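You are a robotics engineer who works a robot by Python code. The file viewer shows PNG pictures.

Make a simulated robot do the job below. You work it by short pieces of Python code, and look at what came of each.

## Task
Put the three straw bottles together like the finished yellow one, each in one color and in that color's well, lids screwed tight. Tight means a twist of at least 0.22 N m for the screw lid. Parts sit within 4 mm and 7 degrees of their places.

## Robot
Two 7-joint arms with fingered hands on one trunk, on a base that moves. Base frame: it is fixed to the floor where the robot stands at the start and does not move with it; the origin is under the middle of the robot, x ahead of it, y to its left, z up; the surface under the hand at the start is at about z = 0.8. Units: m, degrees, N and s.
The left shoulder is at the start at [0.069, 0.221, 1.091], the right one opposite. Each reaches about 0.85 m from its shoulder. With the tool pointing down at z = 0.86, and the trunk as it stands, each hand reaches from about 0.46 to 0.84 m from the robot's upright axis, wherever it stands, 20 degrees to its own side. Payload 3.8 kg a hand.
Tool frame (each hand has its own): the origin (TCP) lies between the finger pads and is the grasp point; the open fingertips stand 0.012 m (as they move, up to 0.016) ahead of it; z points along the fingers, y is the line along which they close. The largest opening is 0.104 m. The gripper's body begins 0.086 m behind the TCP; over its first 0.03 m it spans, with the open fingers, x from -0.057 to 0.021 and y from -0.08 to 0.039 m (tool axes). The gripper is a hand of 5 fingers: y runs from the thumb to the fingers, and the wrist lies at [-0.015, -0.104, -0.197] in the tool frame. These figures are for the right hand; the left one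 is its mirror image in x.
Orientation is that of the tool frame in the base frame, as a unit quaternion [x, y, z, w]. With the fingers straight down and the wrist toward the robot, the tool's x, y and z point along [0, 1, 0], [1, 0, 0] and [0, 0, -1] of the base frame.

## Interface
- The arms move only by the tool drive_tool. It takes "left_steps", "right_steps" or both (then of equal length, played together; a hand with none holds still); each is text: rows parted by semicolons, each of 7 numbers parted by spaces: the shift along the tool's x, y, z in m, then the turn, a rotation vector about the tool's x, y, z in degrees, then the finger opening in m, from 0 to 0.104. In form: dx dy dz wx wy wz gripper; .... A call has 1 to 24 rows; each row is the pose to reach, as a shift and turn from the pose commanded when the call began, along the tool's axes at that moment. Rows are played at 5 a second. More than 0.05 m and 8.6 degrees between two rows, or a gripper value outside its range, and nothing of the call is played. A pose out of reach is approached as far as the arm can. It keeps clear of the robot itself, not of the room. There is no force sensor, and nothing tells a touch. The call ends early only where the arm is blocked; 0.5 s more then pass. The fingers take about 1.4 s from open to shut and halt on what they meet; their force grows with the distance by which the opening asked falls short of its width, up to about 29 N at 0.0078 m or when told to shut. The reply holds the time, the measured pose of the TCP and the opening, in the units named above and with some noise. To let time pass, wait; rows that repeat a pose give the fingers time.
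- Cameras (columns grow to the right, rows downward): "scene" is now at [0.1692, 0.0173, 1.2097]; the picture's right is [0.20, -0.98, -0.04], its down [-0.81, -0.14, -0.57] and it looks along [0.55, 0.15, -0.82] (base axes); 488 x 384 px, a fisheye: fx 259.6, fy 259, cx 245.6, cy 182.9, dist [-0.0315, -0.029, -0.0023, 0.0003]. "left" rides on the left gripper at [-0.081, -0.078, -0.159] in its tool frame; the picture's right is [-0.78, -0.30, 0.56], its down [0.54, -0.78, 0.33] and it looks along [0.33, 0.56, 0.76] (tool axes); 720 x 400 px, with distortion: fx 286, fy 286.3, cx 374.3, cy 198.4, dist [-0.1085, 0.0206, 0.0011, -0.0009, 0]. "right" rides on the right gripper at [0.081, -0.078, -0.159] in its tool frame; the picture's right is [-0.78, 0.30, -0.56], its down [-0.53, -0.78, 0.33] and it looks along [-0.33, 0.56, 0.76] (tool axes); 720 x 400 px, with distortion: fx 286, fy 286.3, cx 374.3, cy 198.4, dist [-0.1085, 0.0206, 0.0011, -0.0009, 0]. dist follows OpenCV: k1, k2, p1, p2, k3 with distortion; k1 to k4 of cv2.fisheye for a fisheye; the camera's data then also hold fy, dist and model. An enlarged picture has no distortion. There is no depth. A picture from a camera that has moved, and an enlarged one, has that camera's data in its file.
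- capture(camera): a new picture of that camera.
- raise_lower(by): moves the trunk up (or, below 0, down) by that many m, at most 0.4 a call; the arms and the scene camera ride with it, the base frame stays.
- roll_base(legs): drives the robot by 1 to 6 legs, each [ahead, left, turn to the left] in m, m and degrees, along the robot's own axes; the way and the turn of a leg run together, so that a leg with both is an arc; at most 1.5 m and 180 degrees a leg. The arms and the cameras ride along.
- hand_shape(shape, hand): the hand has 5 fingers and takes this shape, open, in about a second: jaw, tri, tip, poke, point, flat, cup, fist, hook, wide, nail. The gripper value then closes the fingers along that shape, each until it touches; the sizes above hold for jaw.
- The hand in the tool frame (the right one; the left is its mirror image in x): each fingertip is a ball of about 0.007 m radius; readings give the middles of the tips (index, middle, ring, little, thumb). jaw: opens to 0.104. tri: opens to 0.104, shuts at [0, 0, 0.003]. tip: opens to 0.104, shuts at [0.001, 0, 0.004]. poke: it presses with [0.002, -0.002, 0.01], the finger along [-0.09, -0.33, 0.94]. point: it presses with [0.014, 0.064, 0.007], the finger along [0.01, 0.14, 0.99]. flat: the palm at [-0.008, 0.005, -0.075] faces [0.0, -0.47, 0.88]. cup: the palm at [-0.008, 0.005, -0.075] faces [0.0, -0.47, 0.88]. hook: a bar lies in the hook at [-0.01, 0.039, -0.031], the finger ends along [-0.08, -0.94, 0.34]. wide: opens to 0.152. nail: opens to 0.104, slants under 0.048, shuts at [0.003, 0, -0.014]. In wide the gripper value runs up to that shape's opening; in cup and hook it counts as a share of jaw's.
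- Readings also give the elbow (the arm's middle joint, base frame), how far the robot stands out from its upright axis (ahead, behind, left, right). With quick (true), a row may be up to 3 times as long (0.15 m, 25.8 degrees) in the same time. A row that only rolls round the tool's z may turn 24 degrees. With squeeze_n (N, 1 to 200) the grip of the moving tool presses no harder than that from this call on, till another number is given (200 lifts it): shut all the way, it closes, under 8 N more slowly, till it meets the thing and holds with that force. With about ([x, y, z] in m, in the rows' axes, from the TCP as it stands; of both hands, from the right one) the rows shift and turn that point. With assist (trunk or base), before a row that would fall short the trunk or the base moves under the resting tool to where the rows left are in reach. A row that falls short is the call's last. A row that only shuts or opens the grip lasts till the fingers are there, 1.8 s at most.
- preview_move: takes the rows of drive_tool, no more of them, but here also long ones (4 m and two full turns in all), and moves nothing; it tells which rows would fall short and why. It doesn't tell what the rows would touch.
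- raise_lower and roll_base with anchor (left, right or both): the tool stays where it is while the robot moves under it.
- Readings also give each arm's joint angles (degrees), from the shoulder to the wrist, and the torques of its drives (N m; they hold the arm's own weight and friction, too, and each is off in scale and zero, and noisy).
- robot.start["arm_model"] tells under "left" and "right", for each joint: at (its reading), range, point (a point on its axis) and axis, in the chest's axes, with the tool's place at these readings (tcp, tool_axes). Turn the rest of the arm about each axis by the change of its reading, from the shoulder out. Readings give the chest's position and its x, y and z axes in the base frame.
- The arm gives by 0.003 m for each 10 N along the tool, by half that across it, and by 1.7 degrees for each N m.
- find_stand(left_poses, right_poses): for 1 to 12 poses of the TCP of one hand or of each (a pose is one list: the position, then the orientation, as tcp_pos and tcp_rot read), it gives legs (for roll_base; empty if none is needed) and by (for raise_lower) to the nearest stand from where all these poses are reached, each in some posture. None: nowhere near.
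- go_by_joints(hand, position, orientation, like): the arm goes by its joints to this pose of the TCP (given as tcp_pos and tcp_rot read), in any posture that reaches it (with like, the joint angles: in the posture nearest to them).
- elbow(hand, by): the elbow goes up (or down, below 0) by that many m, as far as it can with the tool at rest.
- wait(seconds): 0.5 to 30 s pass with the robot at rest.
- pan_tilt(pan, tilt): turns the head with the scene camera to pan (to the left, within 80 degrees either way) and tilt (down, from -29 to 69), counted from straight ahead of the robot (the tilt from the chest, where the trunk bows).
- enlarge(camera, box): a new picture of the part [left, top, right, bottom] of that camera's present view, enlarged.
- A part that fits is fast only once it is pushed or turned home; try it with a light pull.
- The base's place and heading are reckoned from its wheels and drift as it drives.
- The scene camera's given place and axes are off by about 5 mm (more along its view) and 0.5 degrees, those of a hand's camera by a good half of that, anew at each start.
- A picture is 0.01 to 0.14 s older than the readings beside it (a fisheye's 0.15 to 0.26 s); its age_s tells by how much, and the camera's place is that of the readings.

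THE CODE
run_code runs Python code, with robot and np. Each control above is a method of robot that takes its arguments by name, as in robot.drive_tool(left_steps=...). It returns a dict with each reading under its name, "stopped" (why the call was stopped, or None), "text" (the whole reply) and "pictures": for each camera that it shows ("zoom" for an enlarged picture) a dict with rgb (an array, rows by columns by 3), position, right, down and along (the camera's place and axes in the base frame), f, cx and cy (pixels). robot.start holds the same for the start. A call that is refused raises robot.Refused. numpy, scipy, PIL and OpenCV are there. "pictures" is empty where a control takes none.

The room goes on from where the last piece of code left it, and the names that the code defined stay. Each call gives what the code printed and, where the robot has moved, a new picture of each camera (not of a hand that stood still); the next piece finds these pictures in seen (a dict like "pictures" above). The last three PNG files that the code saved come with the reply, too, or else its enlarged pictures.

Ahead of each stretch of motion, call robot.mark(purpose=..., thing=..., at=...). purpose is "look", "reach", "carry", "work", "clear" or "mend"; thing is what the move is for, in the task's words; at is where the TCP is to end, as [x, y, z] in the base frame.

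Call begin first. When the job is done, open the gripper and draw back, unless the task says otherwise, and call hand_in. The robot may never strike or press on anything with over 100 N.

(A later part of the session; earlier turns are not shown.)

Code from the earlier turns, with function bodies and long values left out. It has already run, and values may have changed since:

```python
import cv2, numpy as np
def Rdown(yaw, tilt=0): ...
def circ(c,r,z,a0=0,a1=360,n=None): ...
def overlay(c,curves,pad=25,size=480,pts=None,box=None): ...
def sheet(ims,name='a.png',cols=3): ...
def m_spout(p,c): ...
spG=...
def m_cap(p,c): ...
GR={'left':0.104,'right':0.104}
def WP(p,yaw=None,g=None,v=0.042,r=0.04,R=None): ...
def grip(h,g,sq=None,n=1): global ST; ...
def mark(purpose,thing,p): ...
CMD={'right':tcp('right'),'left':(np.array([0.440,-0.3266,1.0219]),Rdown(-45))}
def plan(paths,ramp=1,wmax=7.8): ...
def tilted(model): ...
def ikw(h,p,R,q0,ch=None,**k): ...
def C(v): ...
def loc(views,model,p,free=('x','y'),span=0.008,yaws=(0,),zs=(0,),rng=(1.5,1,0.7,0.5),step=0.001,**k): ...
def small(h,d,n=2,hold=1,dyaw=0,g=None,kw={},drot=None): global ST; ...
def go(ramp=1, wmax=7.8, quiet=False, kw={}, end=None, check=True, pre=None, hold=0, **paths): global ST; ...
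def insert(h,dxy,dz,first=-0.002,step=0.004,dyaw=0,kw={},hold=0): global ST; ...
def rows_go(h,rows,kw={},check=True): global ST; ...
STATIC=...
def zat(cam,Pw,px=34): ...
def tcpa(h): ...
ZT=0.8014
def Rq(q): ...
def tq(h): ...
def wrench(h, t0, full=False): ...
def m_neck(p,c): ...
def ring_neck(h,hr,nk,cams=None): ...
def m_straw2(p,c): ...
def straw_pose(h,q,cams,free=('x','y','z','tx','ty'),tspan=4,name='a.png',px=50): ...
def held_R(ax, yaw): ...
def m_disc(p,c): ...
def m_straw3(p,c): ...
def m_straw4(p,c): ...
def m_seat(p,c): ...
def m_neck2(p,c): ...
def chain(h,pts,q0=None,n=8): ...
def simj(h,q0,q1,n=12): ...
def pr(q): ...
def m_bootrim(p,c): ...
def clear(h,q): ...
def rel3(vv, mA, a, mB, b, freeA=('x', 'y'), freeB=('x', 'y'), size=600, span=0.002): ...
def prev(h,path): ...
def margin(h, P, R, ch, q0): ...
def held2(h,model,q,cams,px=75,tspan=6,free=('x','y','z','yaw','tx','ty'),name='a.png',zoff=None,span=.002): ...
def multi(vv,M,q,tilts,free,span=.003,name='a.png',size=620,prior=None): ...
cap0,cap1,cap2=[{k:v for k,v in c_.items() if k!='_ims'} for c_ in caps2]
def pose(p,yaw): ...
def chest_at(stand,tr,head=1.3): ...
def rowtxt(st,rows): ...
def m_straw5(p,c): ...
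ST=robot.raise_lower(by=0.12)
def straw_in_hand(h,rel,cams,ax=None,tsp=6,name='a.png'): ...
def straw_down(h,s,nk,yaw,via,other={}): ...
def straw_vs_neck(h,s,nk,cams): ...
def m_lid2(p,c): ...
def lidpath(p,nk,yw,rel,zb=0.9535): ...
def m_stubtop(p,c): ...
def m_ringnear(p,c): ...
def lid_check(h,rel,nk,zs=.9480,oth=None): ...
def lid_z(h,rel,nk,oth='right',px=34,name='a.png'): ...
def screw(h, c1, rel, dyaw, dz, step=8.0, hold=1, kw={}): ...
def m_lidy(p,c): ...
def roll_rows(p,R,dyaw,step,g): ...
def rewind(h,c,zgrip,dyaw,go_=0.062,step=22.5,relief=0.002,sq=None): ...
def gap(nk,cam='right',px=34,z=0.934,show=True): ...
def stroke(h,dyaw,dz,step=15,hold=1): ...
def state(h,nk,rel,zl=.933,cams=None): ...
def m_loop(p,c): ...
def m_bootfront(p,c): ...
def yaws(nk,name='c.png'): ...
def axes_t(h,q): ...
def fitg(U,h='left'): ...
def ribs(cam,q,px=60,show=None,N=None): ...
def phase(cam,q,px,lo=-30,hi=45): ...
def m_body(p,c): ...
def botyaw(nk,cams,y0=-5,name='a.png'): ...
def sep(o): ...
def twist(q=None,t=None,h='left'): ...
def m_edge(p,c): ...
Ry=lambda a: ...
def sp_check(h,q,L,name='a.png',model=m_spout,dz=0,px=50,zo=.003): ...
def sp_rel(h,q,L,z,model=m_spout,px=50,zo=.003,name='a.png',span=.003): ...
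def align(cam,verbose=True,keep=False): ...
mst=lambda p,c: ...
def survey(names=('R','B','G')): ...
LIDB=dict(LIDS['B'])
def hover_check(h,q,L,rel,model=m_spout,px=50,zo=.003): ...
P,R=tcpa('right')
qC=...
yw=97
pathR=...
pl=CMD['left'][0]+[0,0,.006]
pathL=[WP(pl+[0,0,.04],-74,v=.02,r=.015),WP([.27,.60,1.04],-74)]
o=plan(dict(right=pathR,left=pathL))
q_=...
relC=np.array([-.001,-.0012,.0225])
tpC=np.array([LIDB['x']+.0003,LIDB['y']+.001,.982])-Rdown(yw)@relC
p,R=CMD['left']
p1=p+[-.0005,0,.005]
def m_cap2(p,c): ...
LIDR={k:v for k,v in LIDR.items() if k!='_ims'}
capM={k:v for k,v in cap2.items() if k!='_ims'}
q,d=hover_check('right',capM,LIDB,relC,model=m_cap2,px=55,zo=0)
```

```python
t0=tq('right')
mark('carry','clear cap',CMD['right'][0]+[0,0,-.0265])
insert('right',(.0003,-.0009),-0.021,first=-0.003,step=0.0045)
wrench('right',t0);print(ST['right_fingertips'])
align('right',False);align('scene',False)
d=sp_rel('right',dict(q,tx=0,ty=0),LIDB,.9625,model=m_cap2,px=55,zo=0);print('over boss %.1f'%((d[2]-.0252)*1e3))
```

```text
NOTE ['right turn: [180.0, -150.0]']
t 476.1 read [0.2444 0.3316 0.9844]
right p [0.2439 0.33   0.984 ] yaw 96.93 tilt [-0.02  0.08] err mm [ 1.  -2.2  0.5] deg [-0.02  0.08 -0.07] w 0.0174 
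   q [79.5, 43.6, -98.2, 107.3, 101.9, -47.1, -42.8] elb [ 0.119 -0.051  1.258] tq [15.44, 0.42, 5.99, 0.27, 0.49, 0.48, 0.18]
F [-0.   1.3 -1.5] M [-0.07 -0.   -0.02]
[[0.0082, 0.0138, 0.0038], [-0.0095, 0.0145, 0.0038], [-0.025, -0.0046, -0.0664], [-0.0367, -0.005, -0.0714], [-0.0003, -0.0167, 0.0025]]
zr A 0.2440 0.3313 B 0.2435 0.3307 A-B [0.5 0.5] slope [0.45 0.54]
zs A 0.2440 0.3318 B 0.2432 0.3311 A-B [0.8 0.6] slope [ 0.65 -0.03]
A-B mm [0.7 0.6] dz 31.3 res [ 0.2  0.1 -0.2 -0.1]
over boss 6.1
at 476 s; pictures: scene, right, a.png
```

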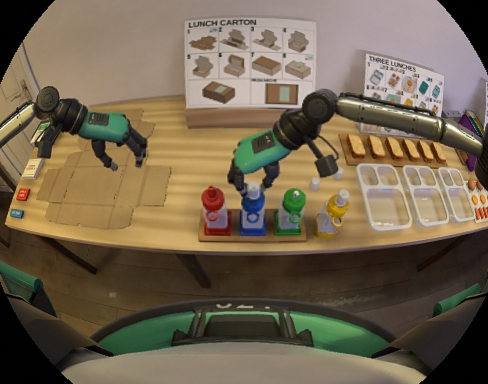

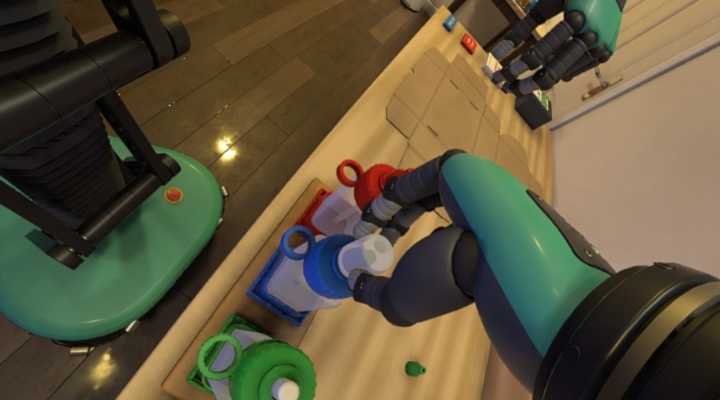

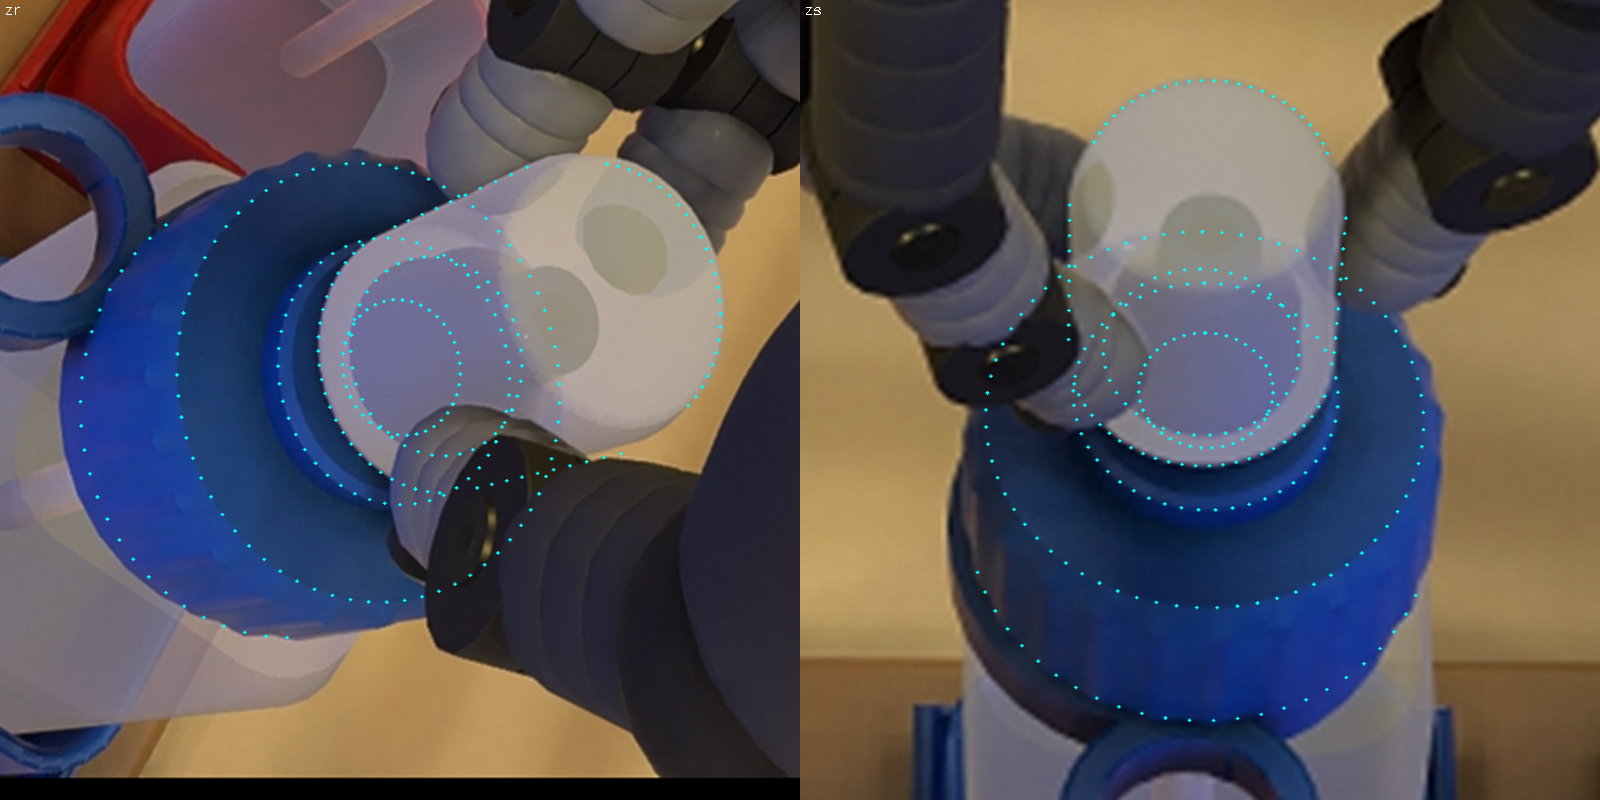

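```python
mark('work','clear cap',CMD['right'][0]+[0,0,-.013])
insert('right',(-.0004,-.0003),-0.0135,first=-0.003,step=0.003,hold=1)
wrench('right',t0);print(ST['right_fingertips'])
align('right',False);align('scene',False)
d=sp_rel('right',dict(q,tx=0,ty=0),LIDB,.9568,model=m_cap2,px=55,zo=0);print('over boss %.1f'%((d[2]-.0252)*1e3))
```

```text
NOTE ['right turn: [180.0, -150.0]']
t 477.4 read [0.2431 0.3319 0.9749]
right p [0.2438 0.3325 0.9758] yaw 96.90 tilt [ 0.26 -0.2 ] err mm [1.3 0.7 5.8] deg [ 0.26 -0.2  -0.1 ] w 0.0183 
   q [79.2, 43.2, -99.5, 106.6, 101.8, -45.5, -43.6] elb [ 0.12  -0.049  1.26 ] tq [11.37, 0.59, 1.92, -0.17, -0.15, -0.37, 0.12]
F [ -0.8   1.3 -12. ] M [-0.11 -0.03 -0.02]
[[0.0091, 0.0131, 0.0042], [-0.009, 0.0139, 0.0037], [-0.025, -0.0046, -0.0664], [-0.0367, -0.005, -0.0714], [0.0007, -0.0175, 0.0019]]
zr A 0.2441 0.3313 B 0.2437 0.3311 A-B [0.4 0.2] slope [0.46 0.55]
zs A 0.2432 0.3316 B 0.2428 0.3312 A-B [0.4 0.4] slope [ 0.64 -0.03]
A-B mm [0.5 0.4] dz 25.4 res [-0.  0.  0. -0.]
over boss 0.2
at 477 s; pictures: scene, right, a.png
```

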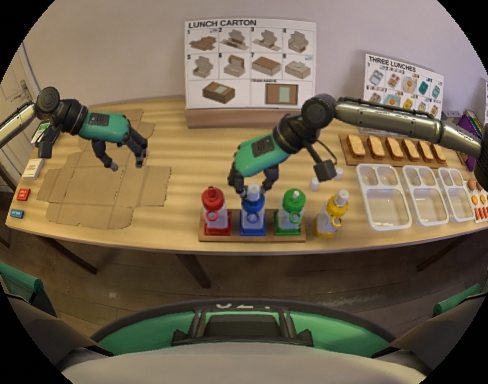

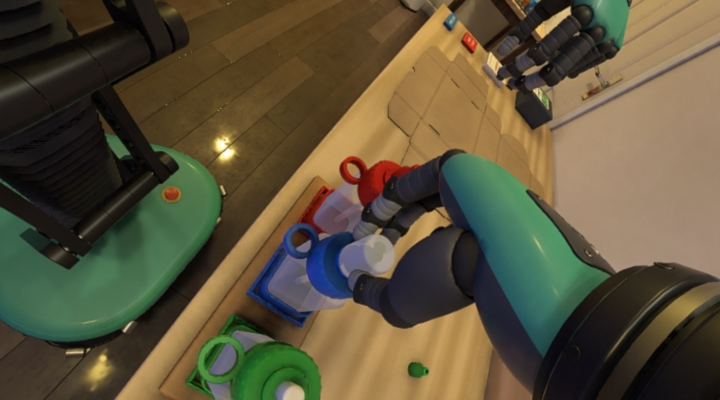

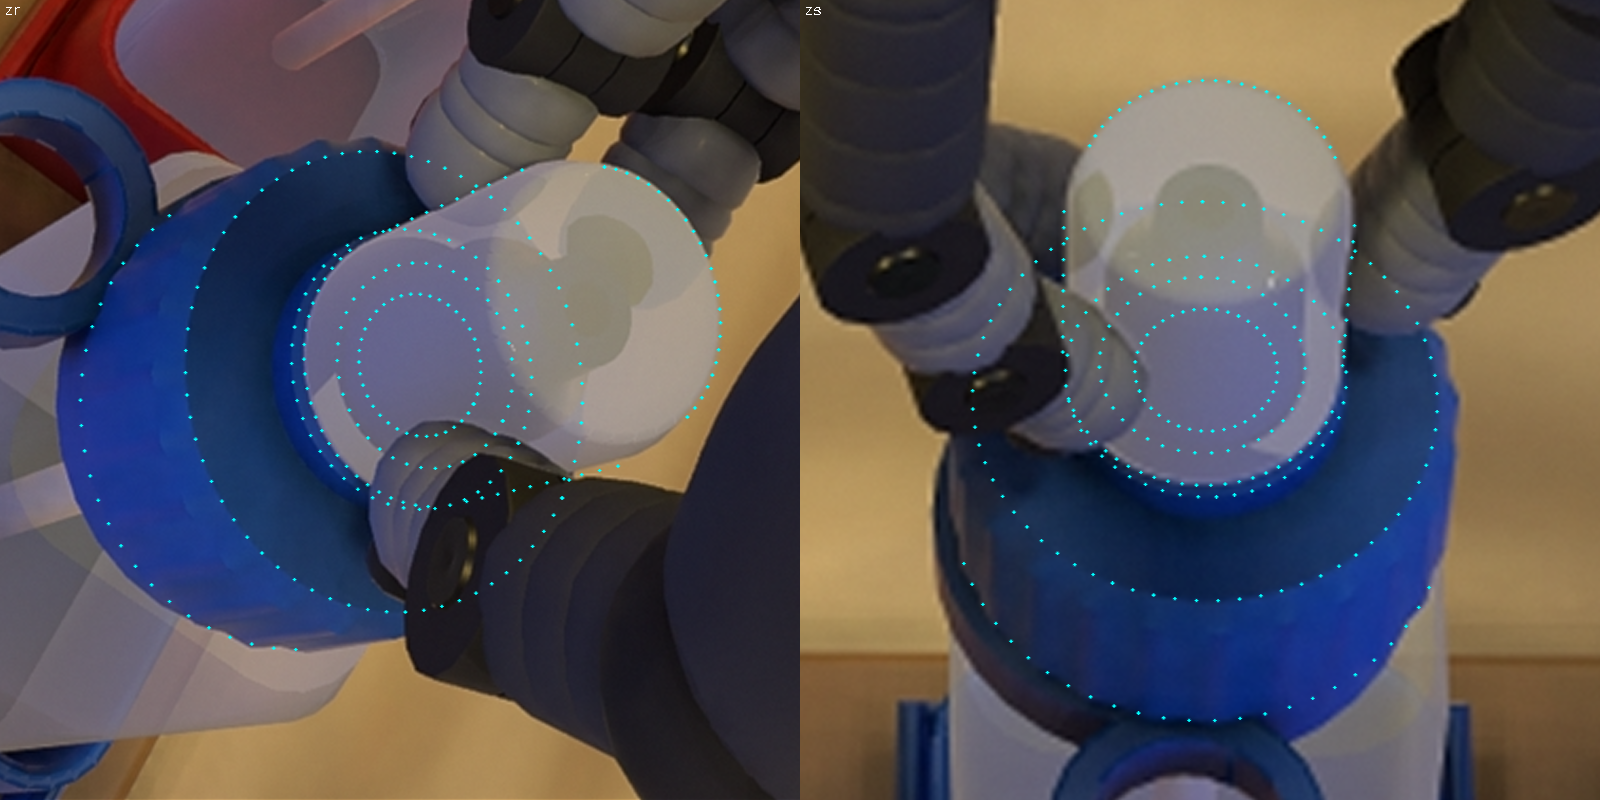

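```python
vs0=zat('scene',[.2435,.331,.90],30)
small('right',(0,0,.0105),n=3,hold=1)
wrench('right',t0);print(ST['right_fingertips'])
align('right',False);align('scene',False)
d=sp_rel('right',dict(q,tx=0,ty=0),LIDB,.9568,model=m_cap2,px=55,zo=0,span=.004);print('over boss %.1f'%((d[2]-.0252)*1e3))
vs1=zat('scene',[.2435,.331,.90],30)
sheet([overlay(C(v),m_lid2(LIDB,C(v))+m_bootfront(dict(x=.2445,y=.331,z=.8128,yaw=0),C(v)),size=800,pad=90) for v in(vs0,vs1)],'b.png')
```

```text
NOTE ['right turn: [180.0, -150.0]']
t 478.4 read [0.2444 0.3305 0.9801]
right p [0.2449 0.3311 0.9804] yaw 96.95 tilt [-0.07  0.11] err mm [ 2.3 -0.7 -0.1] deg [-0.07  0.11 -0.05] w 0.0178 
   q [79.5, 43.3, -99.2, 107.0, 102.0, -46.2, -43.2] elb [ 0.114 -0.05   1.261] tq [16.72, 1.35, 6.46, 0.52, 0.65, 0.38, 0.16]
F [-0.6 -0.4  1.6] M [-0.02 -0.02  0.  ]
[[0.0085, 0.0139, 0.0046], [-0.0091, 0.0145, 0.0029], [-0.025, -0.0046, -0.0664], [-0.0367, -0.005, -0.0714], [0.0007, -0.0175, 0.0019]]
zr A 0.2454 0.3326 B 0.2444 0.3319 A-B [1.  0.7] slope [0.45 0.54]
zs A 0.2446 0.3313 B 0.2435 0.3307 A-B [1.2 0.5] slope [ 0.64 -0.03]
A-B mm [1.  0.5] dz 25.8 res [ 0. -0. -0.  0.]
over boss 0.6
at 479 s; pictures: scene, right, a.png, b.png
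```

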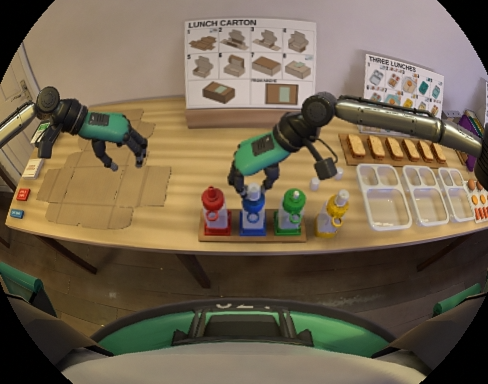

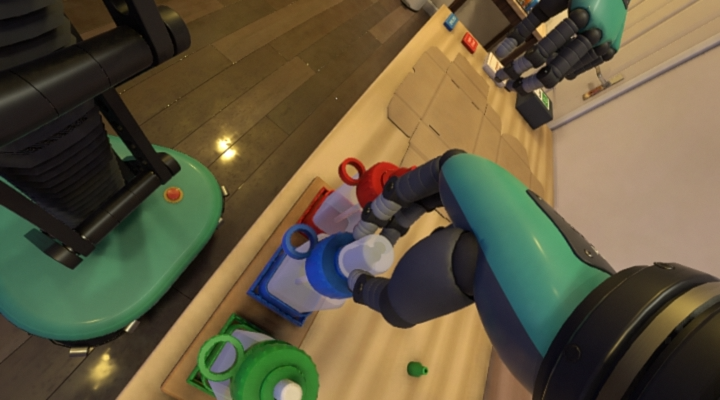

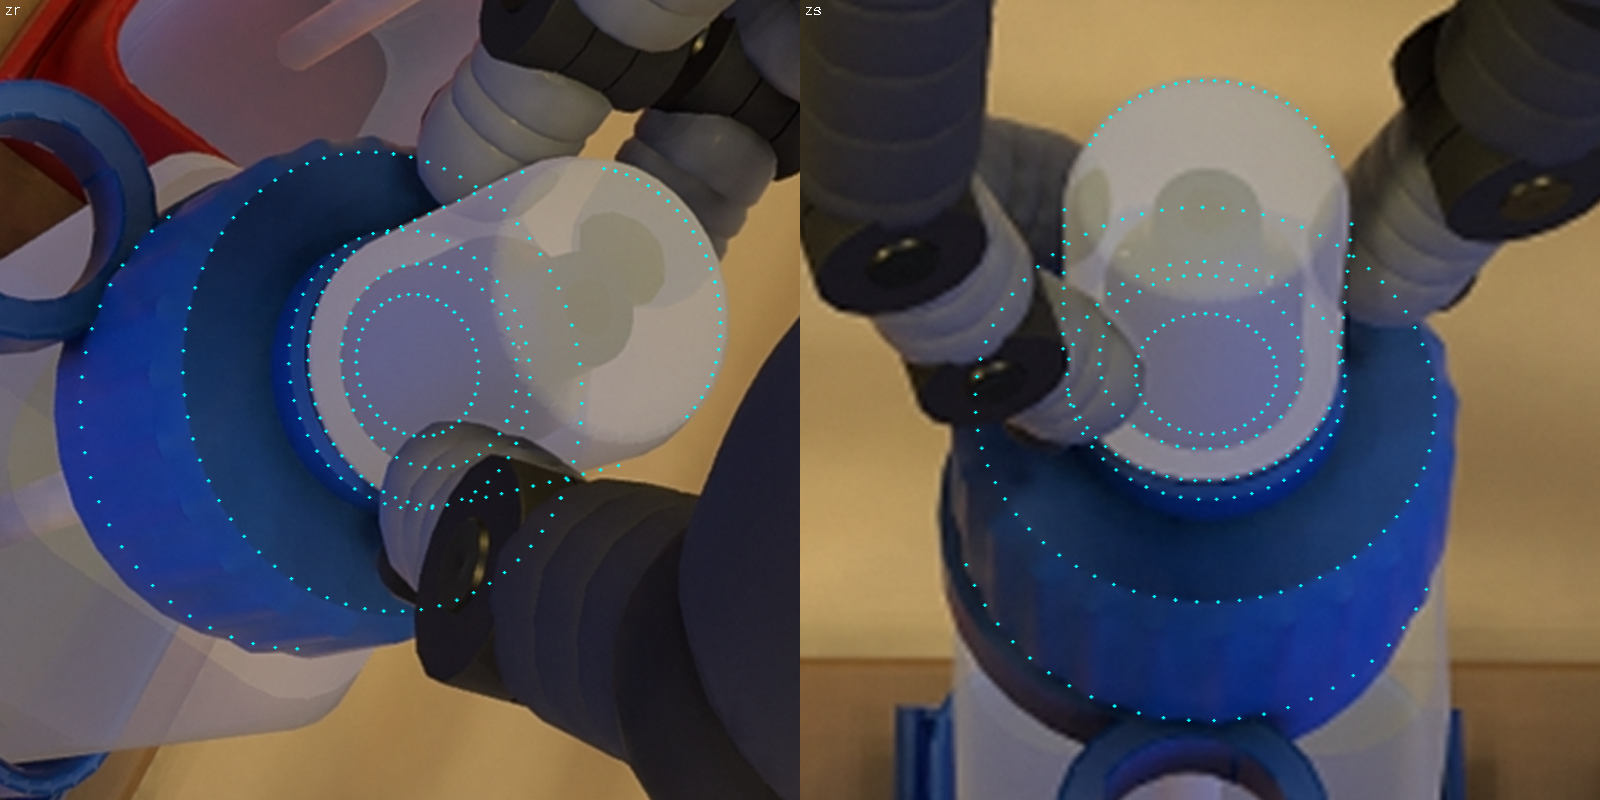

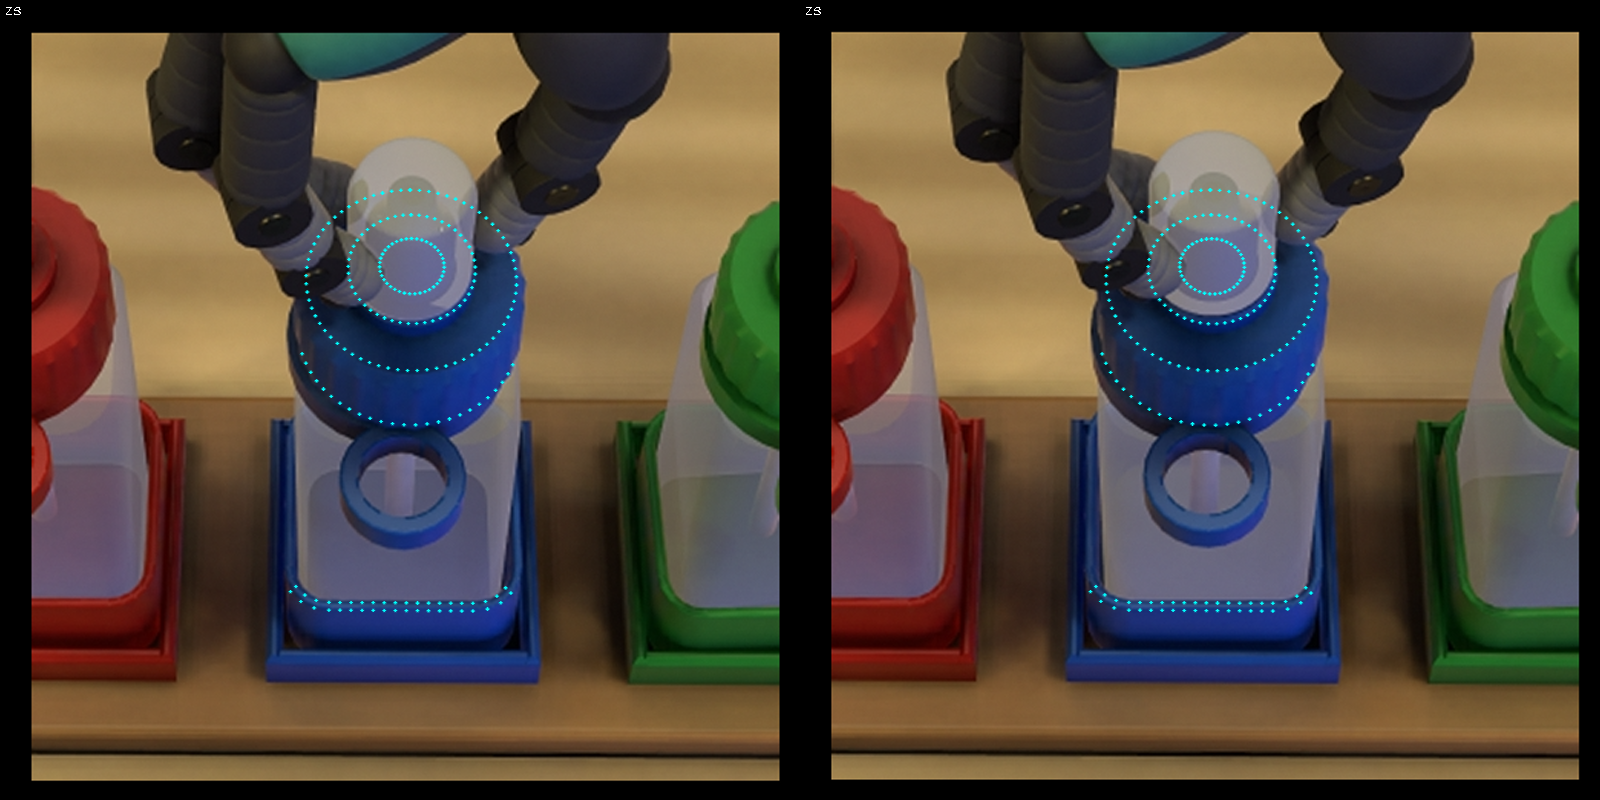

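```python
p,R=CMD['right'];p1=p+[0,0,-.0035]
hG=np.array([spG['x'],spG['y'],.856])
path=[WP(p1+[0,0,.042],95,v=.02,r=.015),WP([.36,.33,1.02],72,g=.031,r=.05),WP([hG[0]-.004,hG[1],.94],54,r=.04),WP(hG,50,v=.03)]
print(prev('right',path+[WP(hG-[0,0,.041],50)]))
mark('clear','clear cap',p1+[0,0,.042])
rows_go('right',[(p1,R,0),(p1,R,.044)])
mark('reach','green spout',hG)
go(right=path,hold=1)
STATIC['LIDG']=m_lid2
align('right');align('scene')
P,R=tcpa('right')
v=zat('right',[spG['x'],spG['y'],ZT+.015],30)
s=loc([v],m_spout,spG,['x','y'],span=.004,step=.0005,size=480,name=None);ims=list(s['_ims'])
print('tcpa',P,'CMD',CMD['right'][0],'spout-tcp',np.array([s['x'],s['y'],ZT])-P)
LIDS,im2=survey();sheet(ims+im2,cols=4)
```

```text
(12, 'every row is in reach')
  NOTE ['right turn: [180.0, -150.0]']
t 480.4 read [0.2442 0.3304 0.9776]
right p [0.244  0.3313 0.9769] yaw 96.79 tilt [0.04 0.  ] err mm [ 1.5 -0.6 -0.1] deg [ 0.04  0.   -0.21] w 0.0445 
   q [79.3, 43.3, -99.2, 106.9, 101.8, -46.1, -43.2] elb [ 0.115 -0.05   1.262] tq [15.95, 0.75, 5.72, 0.18, 0.53, 0.38, 0.13]
  NOTE ['right turn: [0.0, 0.0]']
t 483.5 13 rows
right p [0.4552 0.3237 0.8553] yaw 49.84 tilt [0.12 0.07] err mm [ 1.3 -3.6 -0.7] deg [ 0.12  0.07 -0.16] w 0.0299 
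   q [69.5, 18.2, -100.9, 54.2, 95.3, -28.0, -18.7] elb [0.155 0.065 1.203] tq [20.56, 0.63, 4.22, -0.34, 0.16, 0.6, 0.19]
align right mm [-1.21 -0.31 -0.84] deg [ 0.007 -0.016 -0.013] nA 29 {'spG': 0.1}
align scene mm [-0.29 -0.36  0.38] deg [-0.031 -0.075 -0.12 ] nA 82 {'spG': 0.4, 'yel2': 0.2, 'cap0': 0.8, 'cap1': 0.3, 'LIDG': 0.0}
{'x': 0.4541, 'y': 0.3272} n 105 med mm 0.08
tcpa [0.4537 0.3242 0.8553] CMD [0.454  0.3272 0.856 ] spout-tcp [ 0.0003  0.003  -0.0539]
R lid 0.2446 0.4195 | ring 0.2470 0.4209 yaw 180.4 | boot 0.2455 0.4192 yaw 0.1 | bottle 0.2449 0.4196 yaw 1.1
B lid 0.2435 0.3296 | ring 0.2440 0.3315 yaw 181.2 | boot 0.2454 0.3302 yaw 0.4 | bottle 0.2450 0.3287 yaw -3.1
G lid 0.2432 0.2410 | ring 0.2418 0.2423 yaw 184.1 | boot 0.2444 0.2400 yaw 2.0 | bottle 0.2437 0.2407 yaw 4.4
at 483 s; pictures: scene, right, a.png
```

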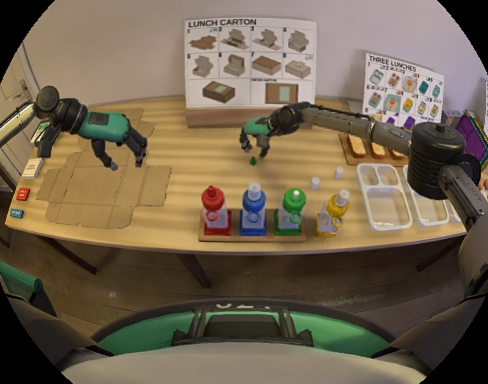

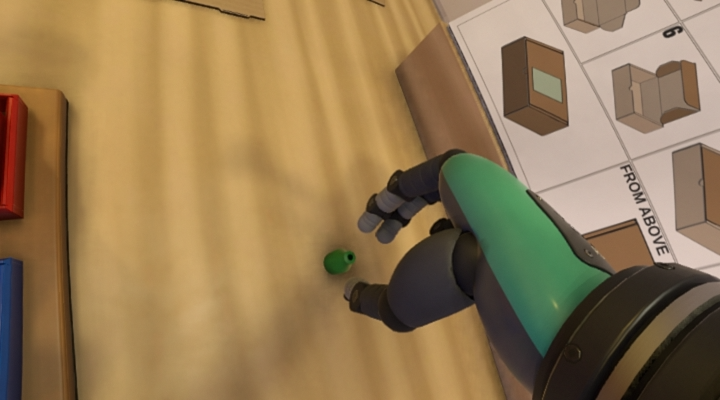

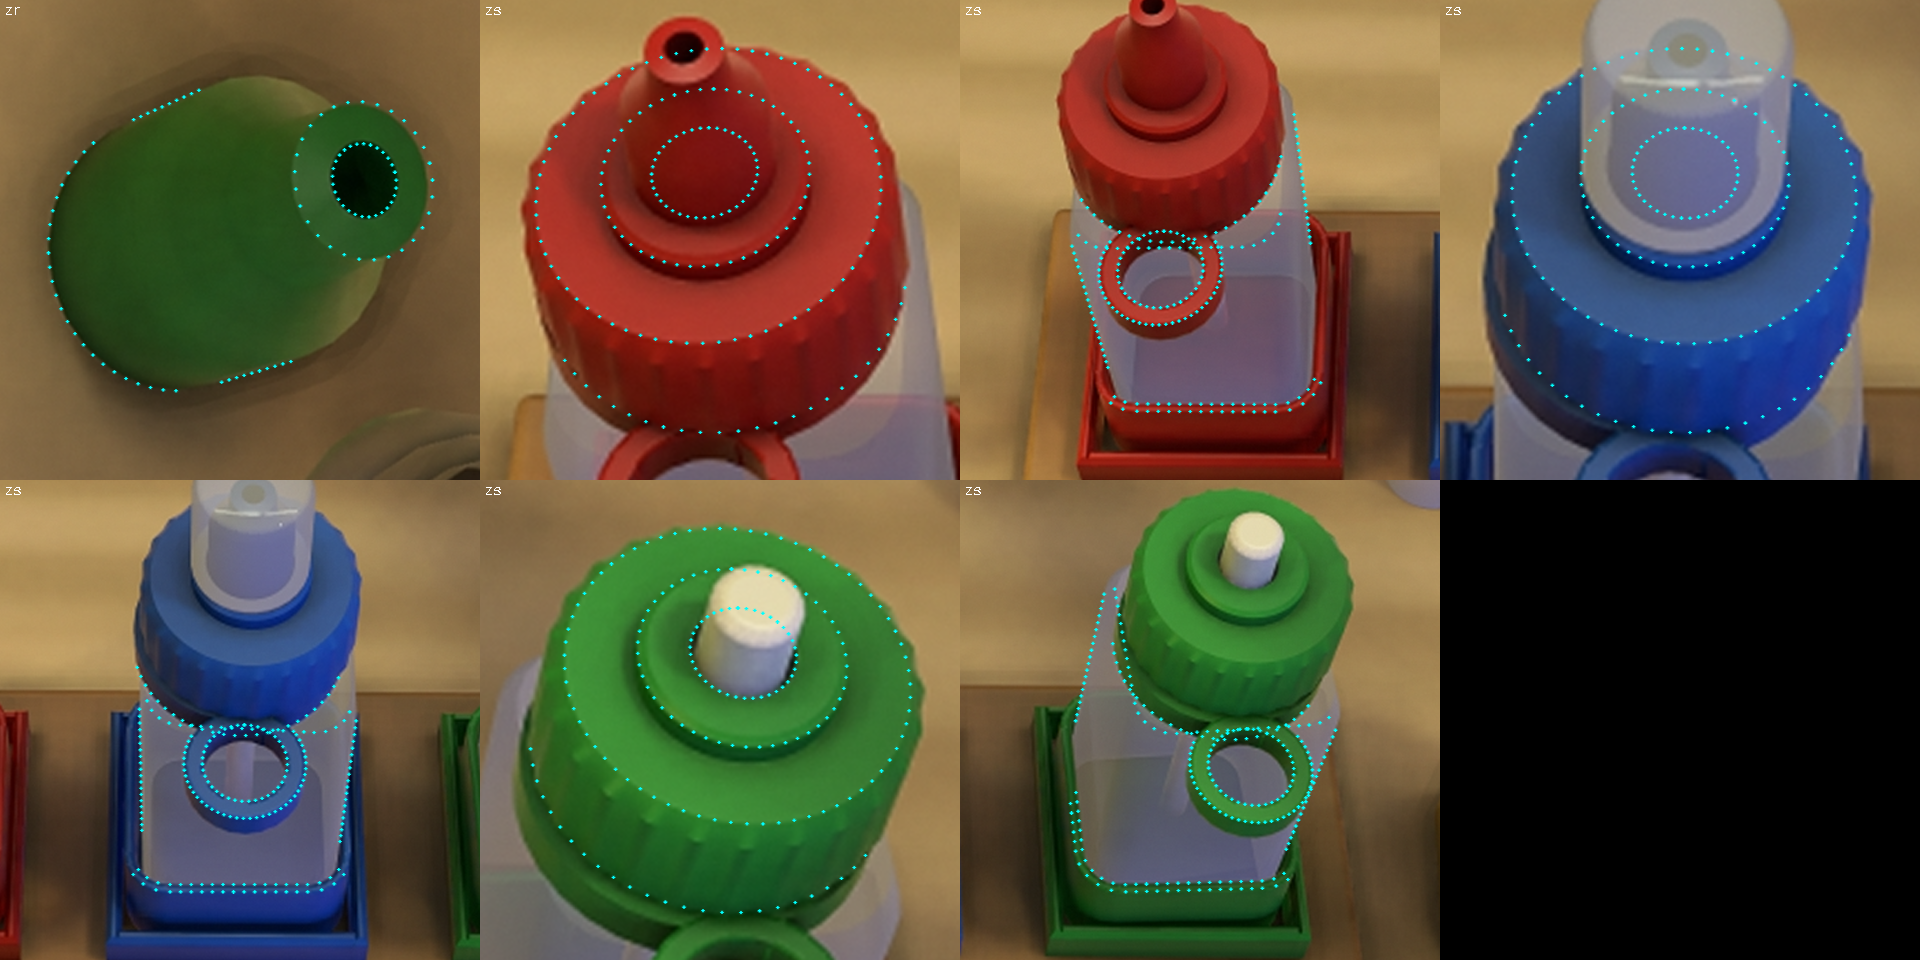

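```python
p,R=CMD['right'];d=np.array([.0003,.0024,0])
mark('reach','green spout',p+d+[0,0,-.0395])
rows=[(p+d*min(1,k/2)+[0,0,z],R,GR['right']) for k,z in enumerate((-.008,-.019,-.028,-.035,-.0395),1)]
rows+=[rows[-1],(rows[-1][0],R,0)]
rows_go('right',rows,dict(squeeze_n=12));print(ST['right_fingertips'])
STATIC.pop('spG',None)
align('right');align('scene',False)
P,R=tcpa('right');print('tcpa',P)
qG=held2('right',m_spout,dict(spG,x=P[0]-.001,y=P[1]-.001,z=ZT,tx=0,ty=0),('right',),px=35,tspan=4,free=('x','y','tx','ty'))
```

```text
NOTE ['right turn: [0.0, 0.0]']
t 486.1 read [0.456  0.3287 0.8161]
right p [0.4549 0.3292 0.8158] yaw 49.74 tilt [0.04 0.01] err mm [ 0.7 -0.4 -0.7] deg [ 0.04  0.01 -0.26] w 0.0095 
   q [63.3, 12.0, -96.4, 42.5, 98.7, -27.4, -29.0] elb [0.147 0.096 1.168] tq [19.72, -0.01, 3.46, -0.46, 0.27, 0.51, 0.15]
[[0.0086, 0.0055, 0.0027], [-0.009, 0.0127, 0.0045], [-0.0248, -0.0075, -0.0579], [-0.0362, -0.0077, -0.0642], [0.0004, -0.0099, 0.0021]]
align right mm [-0.78 -1.01  0.19] deg [ 0.04  -0.036 -0.043] nA 18 {}
tcpa [0.4545 0.3306 0.8155]
{'x': 0.4533, 'y': 0.334, 'tx': 0.0655, 'ty': -3.9989} n 81 med mm 0.08
rel [0.0031 0.0019 0.0141] axis in tool [ 0.0534 -0.0455 -0.9975] dyaw -49.80
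at 486 s; pictures: scene, right, a.png
```

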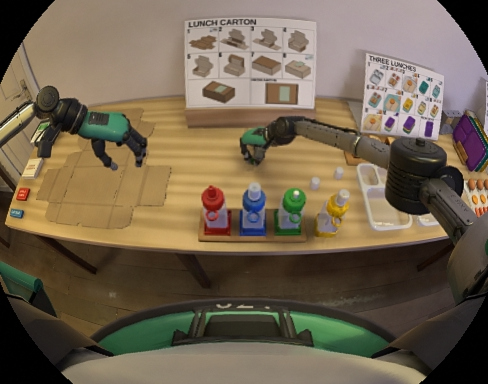

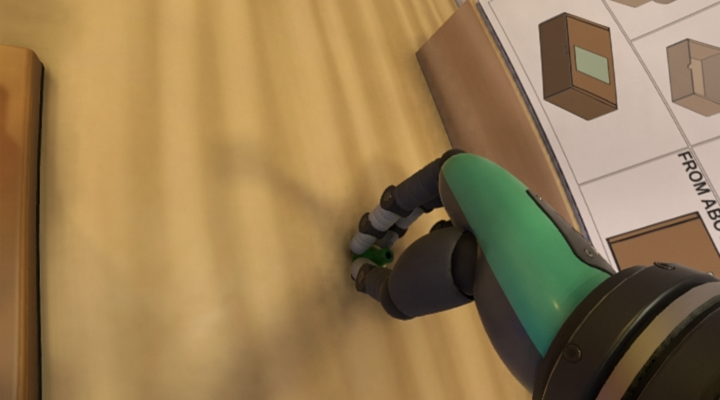

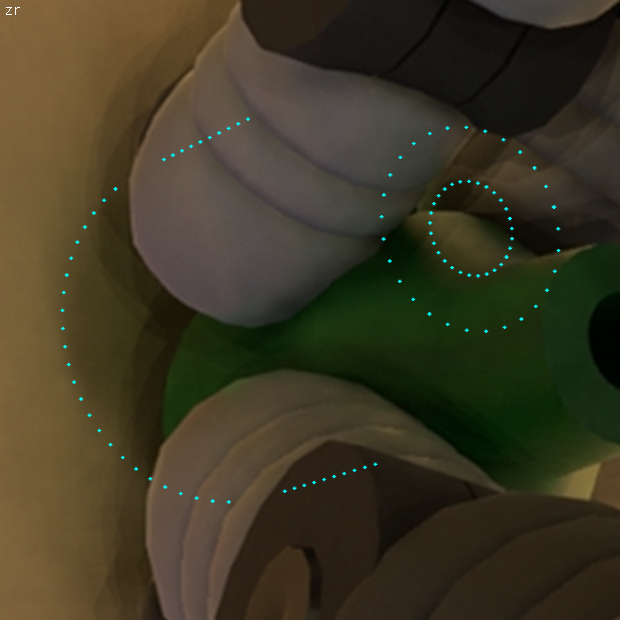

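```python
P,R=tcpa('right');o=P+R@np.array([-.005,-.001,.014])
vv=[zat('right',o+[0,0,.014],35),zat('scene',o+[0,0,.014],12)]
M=tilted(m_spout)
q0={k:v for k,v in spG.items() if k!='_ims'}
q=multi(vv,M,dict(q0,x=o[0],y=o[1],z=ZT),[(a,b) for a in(-12,-6,0,6,12) for b in(-12,-6,0,6,12)],['x','y','z','tx','ty'],span=.005,size=800,prior=dict(z=.001,tx=15,ty=15));pr(q)
print('rel',R.T@(np.array([q['x'],q['y'],q['z']])-P))
sheet([overlay(C(v),M(q,C(v)),size=900,pad=120) for v in vv])
```

```text
{'x': 0.4547, 'y': 0.3243, 'z': 0.8014, 'H': 0.027, 'rh': 0.0023, 'rt': 0.005, 'r': 0.0094, 'tx': -5.4301, 'ty': 8.9338}
rel [-0.0042 -0.0047  0.0141]
at 486 s; pictures: a.png
```

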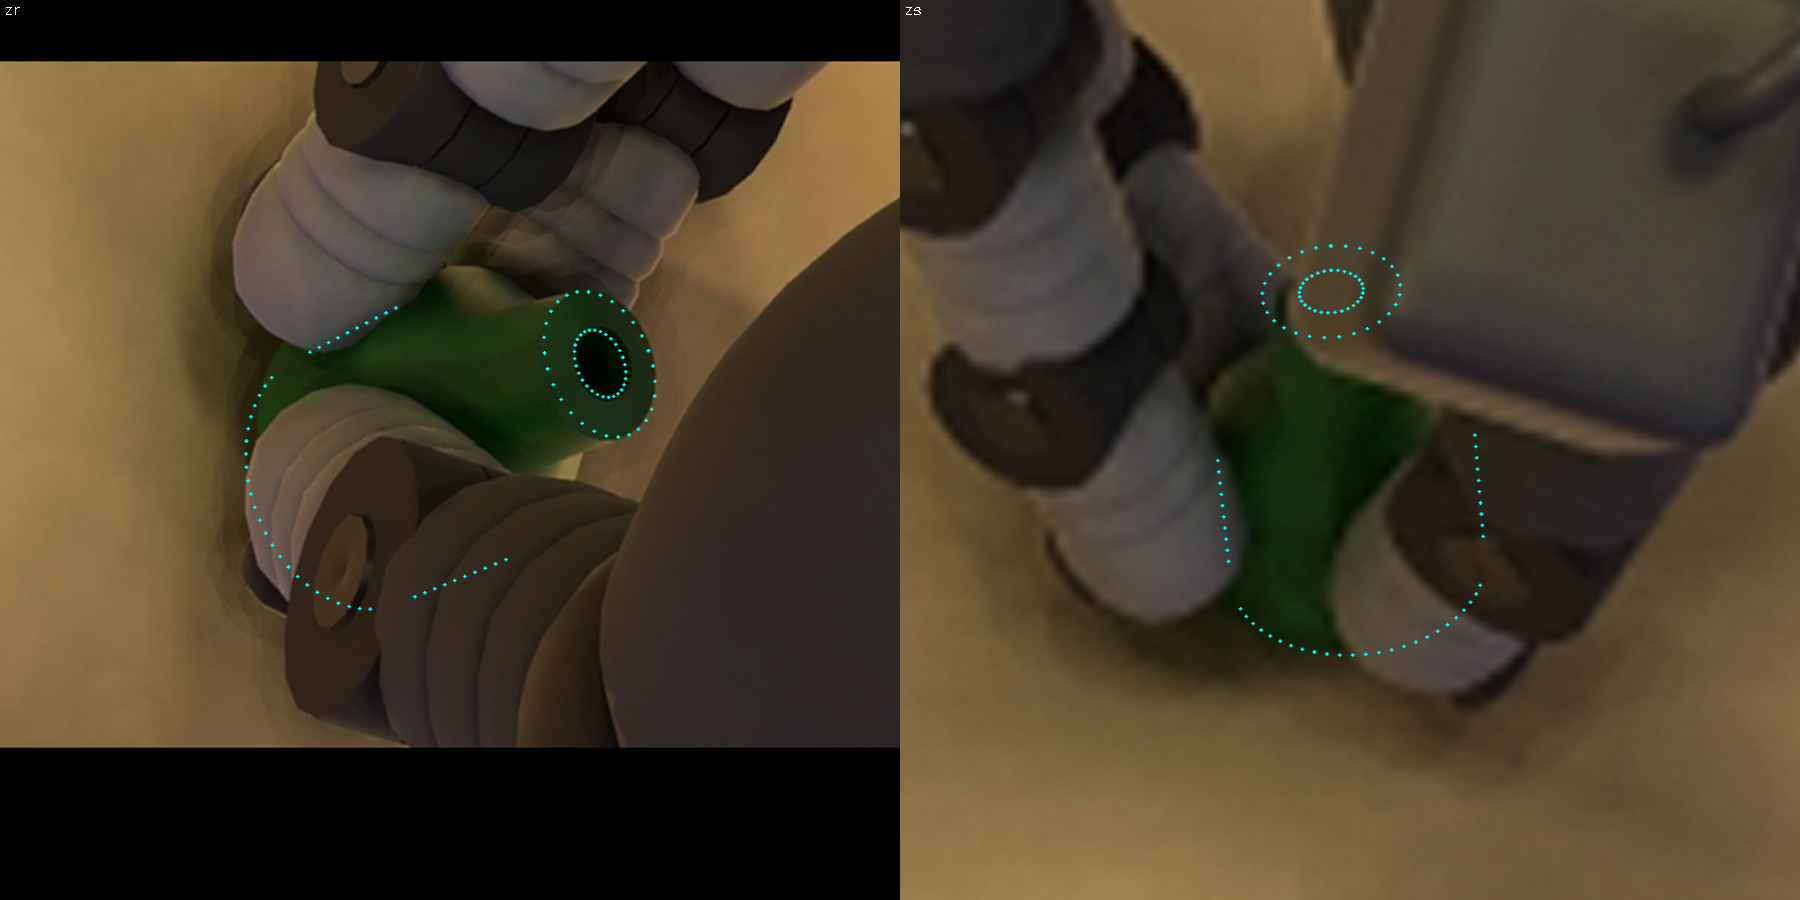

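```python
p,R=CMD['right']
mark('mend','green spout',p+[.002,-.003,0])
rows_go('right',[(p,R,.031)])
align('right');align('scene',False)
P,R=tcpa('right');o=np.array([.457,.326,ZT])
vv=[zat('right',o+[0,0,.014],35),zat('scene',o+[0,0,.014],12)]
q=loc(vv[:1],m_spout,dict(q0,x=o[0],y=o[1],z=ZT),['x','y'],span=.007,step=.0005,name=None)
e=np.array([q['x'],q['y'],q['z']])-P;print('tcpa',P,'spout-tcp',e,'rel',R.T@e,ST['right_fingertips'])
sheet([overlay(C(v),m_spout(q,C(v)),size=800,pad=120) for v in vv])
```

```text
NOTE ['right turn: [0.0, 0.0]']
t 487.6 read [0.4559 0.3289 0.8162]
right p [0.4548 0.3294 0.8158] yaw 49.74 tilt [0.06 0.01] err mm [ 0.6 -0.3 -0.7] deg [ 0.06  0.01 -0.26] w 0.0319 
   q [63.3, 12.0, -96.4, 42.5, 98.7, -27.4, -29.0] elb [0.147 0.096 1.168] tq [20.16, -0.03, 3.38, -0.33, 0.3, 0.52, 0.15]
align right mm [-0.79 -1.04  0.14] deg [ 0.04  -0.036 -0.047] nA 18 {}
{'x': 0.4564, 'y': 0.3292} n 105 med mm 0.08
tcpa [0.4543 0.3308 0.8156] spout-tcp [ 0.0021 -0.0016 -0.0142] rel [-0.0027  0.0001  0.0142] [[0.0087, 0.0215, 0.0039], [-0.0076, 0.0233, 0.0048], [-0.0254, -0.0069, -0.0546], [-0.0362, -0.0079, -0.0619], [-0.0001, -0.0233, 0.0029]]
at 488 s; pictures: scene, right, a.png
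```

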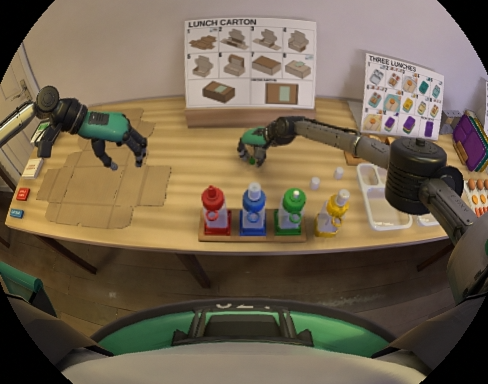

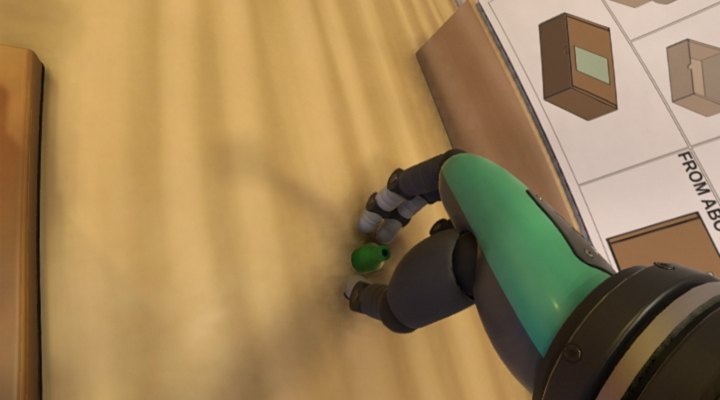

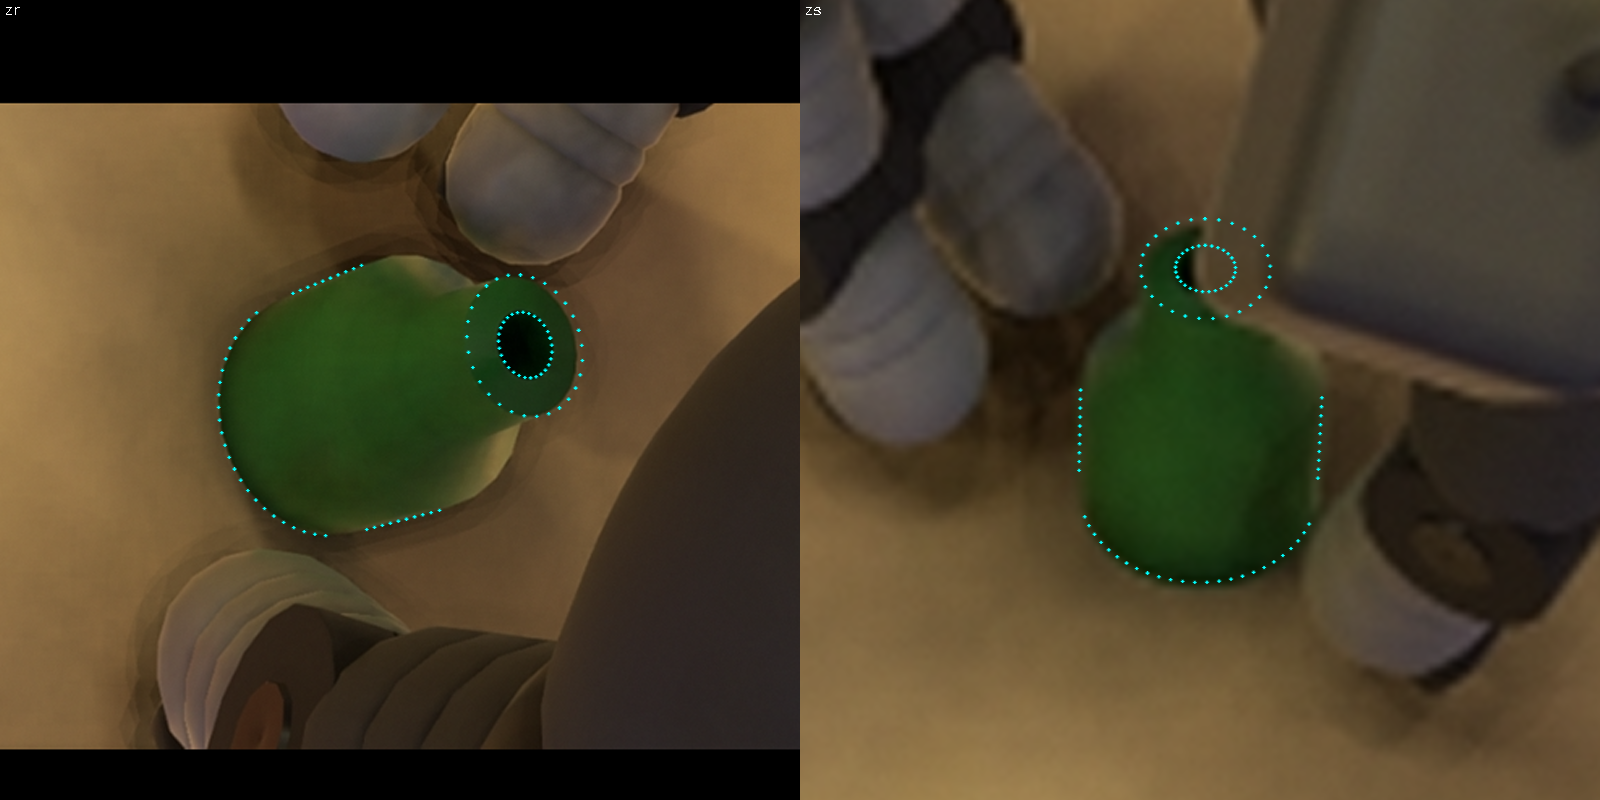

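```python
p,R=CMD['right'];d=R@np.array([-.003,-.0003,0])+[0,0,.0005]
small('right',d,n=1,hold=1)
align('right',False)
P,R=tcpa('right')
v=zat('right',o+[0,0,.014],35)
q=loc([v],m_spout,dict(q0,x=q['x'],y=q['y'],z=ZT),['x','y'],span=.004,step=.0005,name=None)
e=np.array([q['x'],q['y'],q['z']])-P;rel=R.T@e;print('tcpa',P,'rel',rel)
if abs(rel[0])<.0012 and rel[1]>-.002:
    grip('right',0,sq=12)
    align('right',False);P,R=tcpa('right')
    qG=held2('right',m_spout,dict(q0,x=q['x']-.0005,y=q['y']-.0005,z=ZT,tx=0,ty=0),('right',),px=35,tspan=6,free=('x','y','tx','ty'))
```

```text
NOTE ['right turn: [0.0, 0.0]']
t 488.3 read [0.4558 0.3256 0.8151]
right p [0.4562 0.3269 0.8158] yaw 49.76 tilt [0.17 0.04] err mm [-0.1 -0.5 -1.2] deg [ 0.17  0.04 -0.24] w 0.0319 
   q [63.0, 12.0, -95.7, 41.8, 99.3, -27.7, -30.3] elb [0.147 0.099 1.169] tq [19.46, -0.75, 3.65, -0.05, 0.39, 0.39, 0.14]
{'x': 0.4564, 'y': 0.3292} n 105 med mm 0.08
tcpa [0.4558 0.3276 0.8152] rel [0.0006 0.0016 0.0138]
grip right 0.0096 None [[0.0088, 0.0093, 0.0042], [-0.0077, 0.0098, 0.0042], [-0.0247, -0.0071, -0.061], [-0.0354, -0.0078, -0.0672], [0.0002, -0.0143, 0.0028]]
{'x': 0.4563, 'y': 0.3281, 'tx': 4.0921, 'ty': -1.454} n 88 med mm 0.06
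rel [-0.0003  0.0006  0.0146] axis in tool [-0.0242 -0.0702 -0.9972] dyaw -49.83
at 490 s; pictures: scene, right, a.png
```

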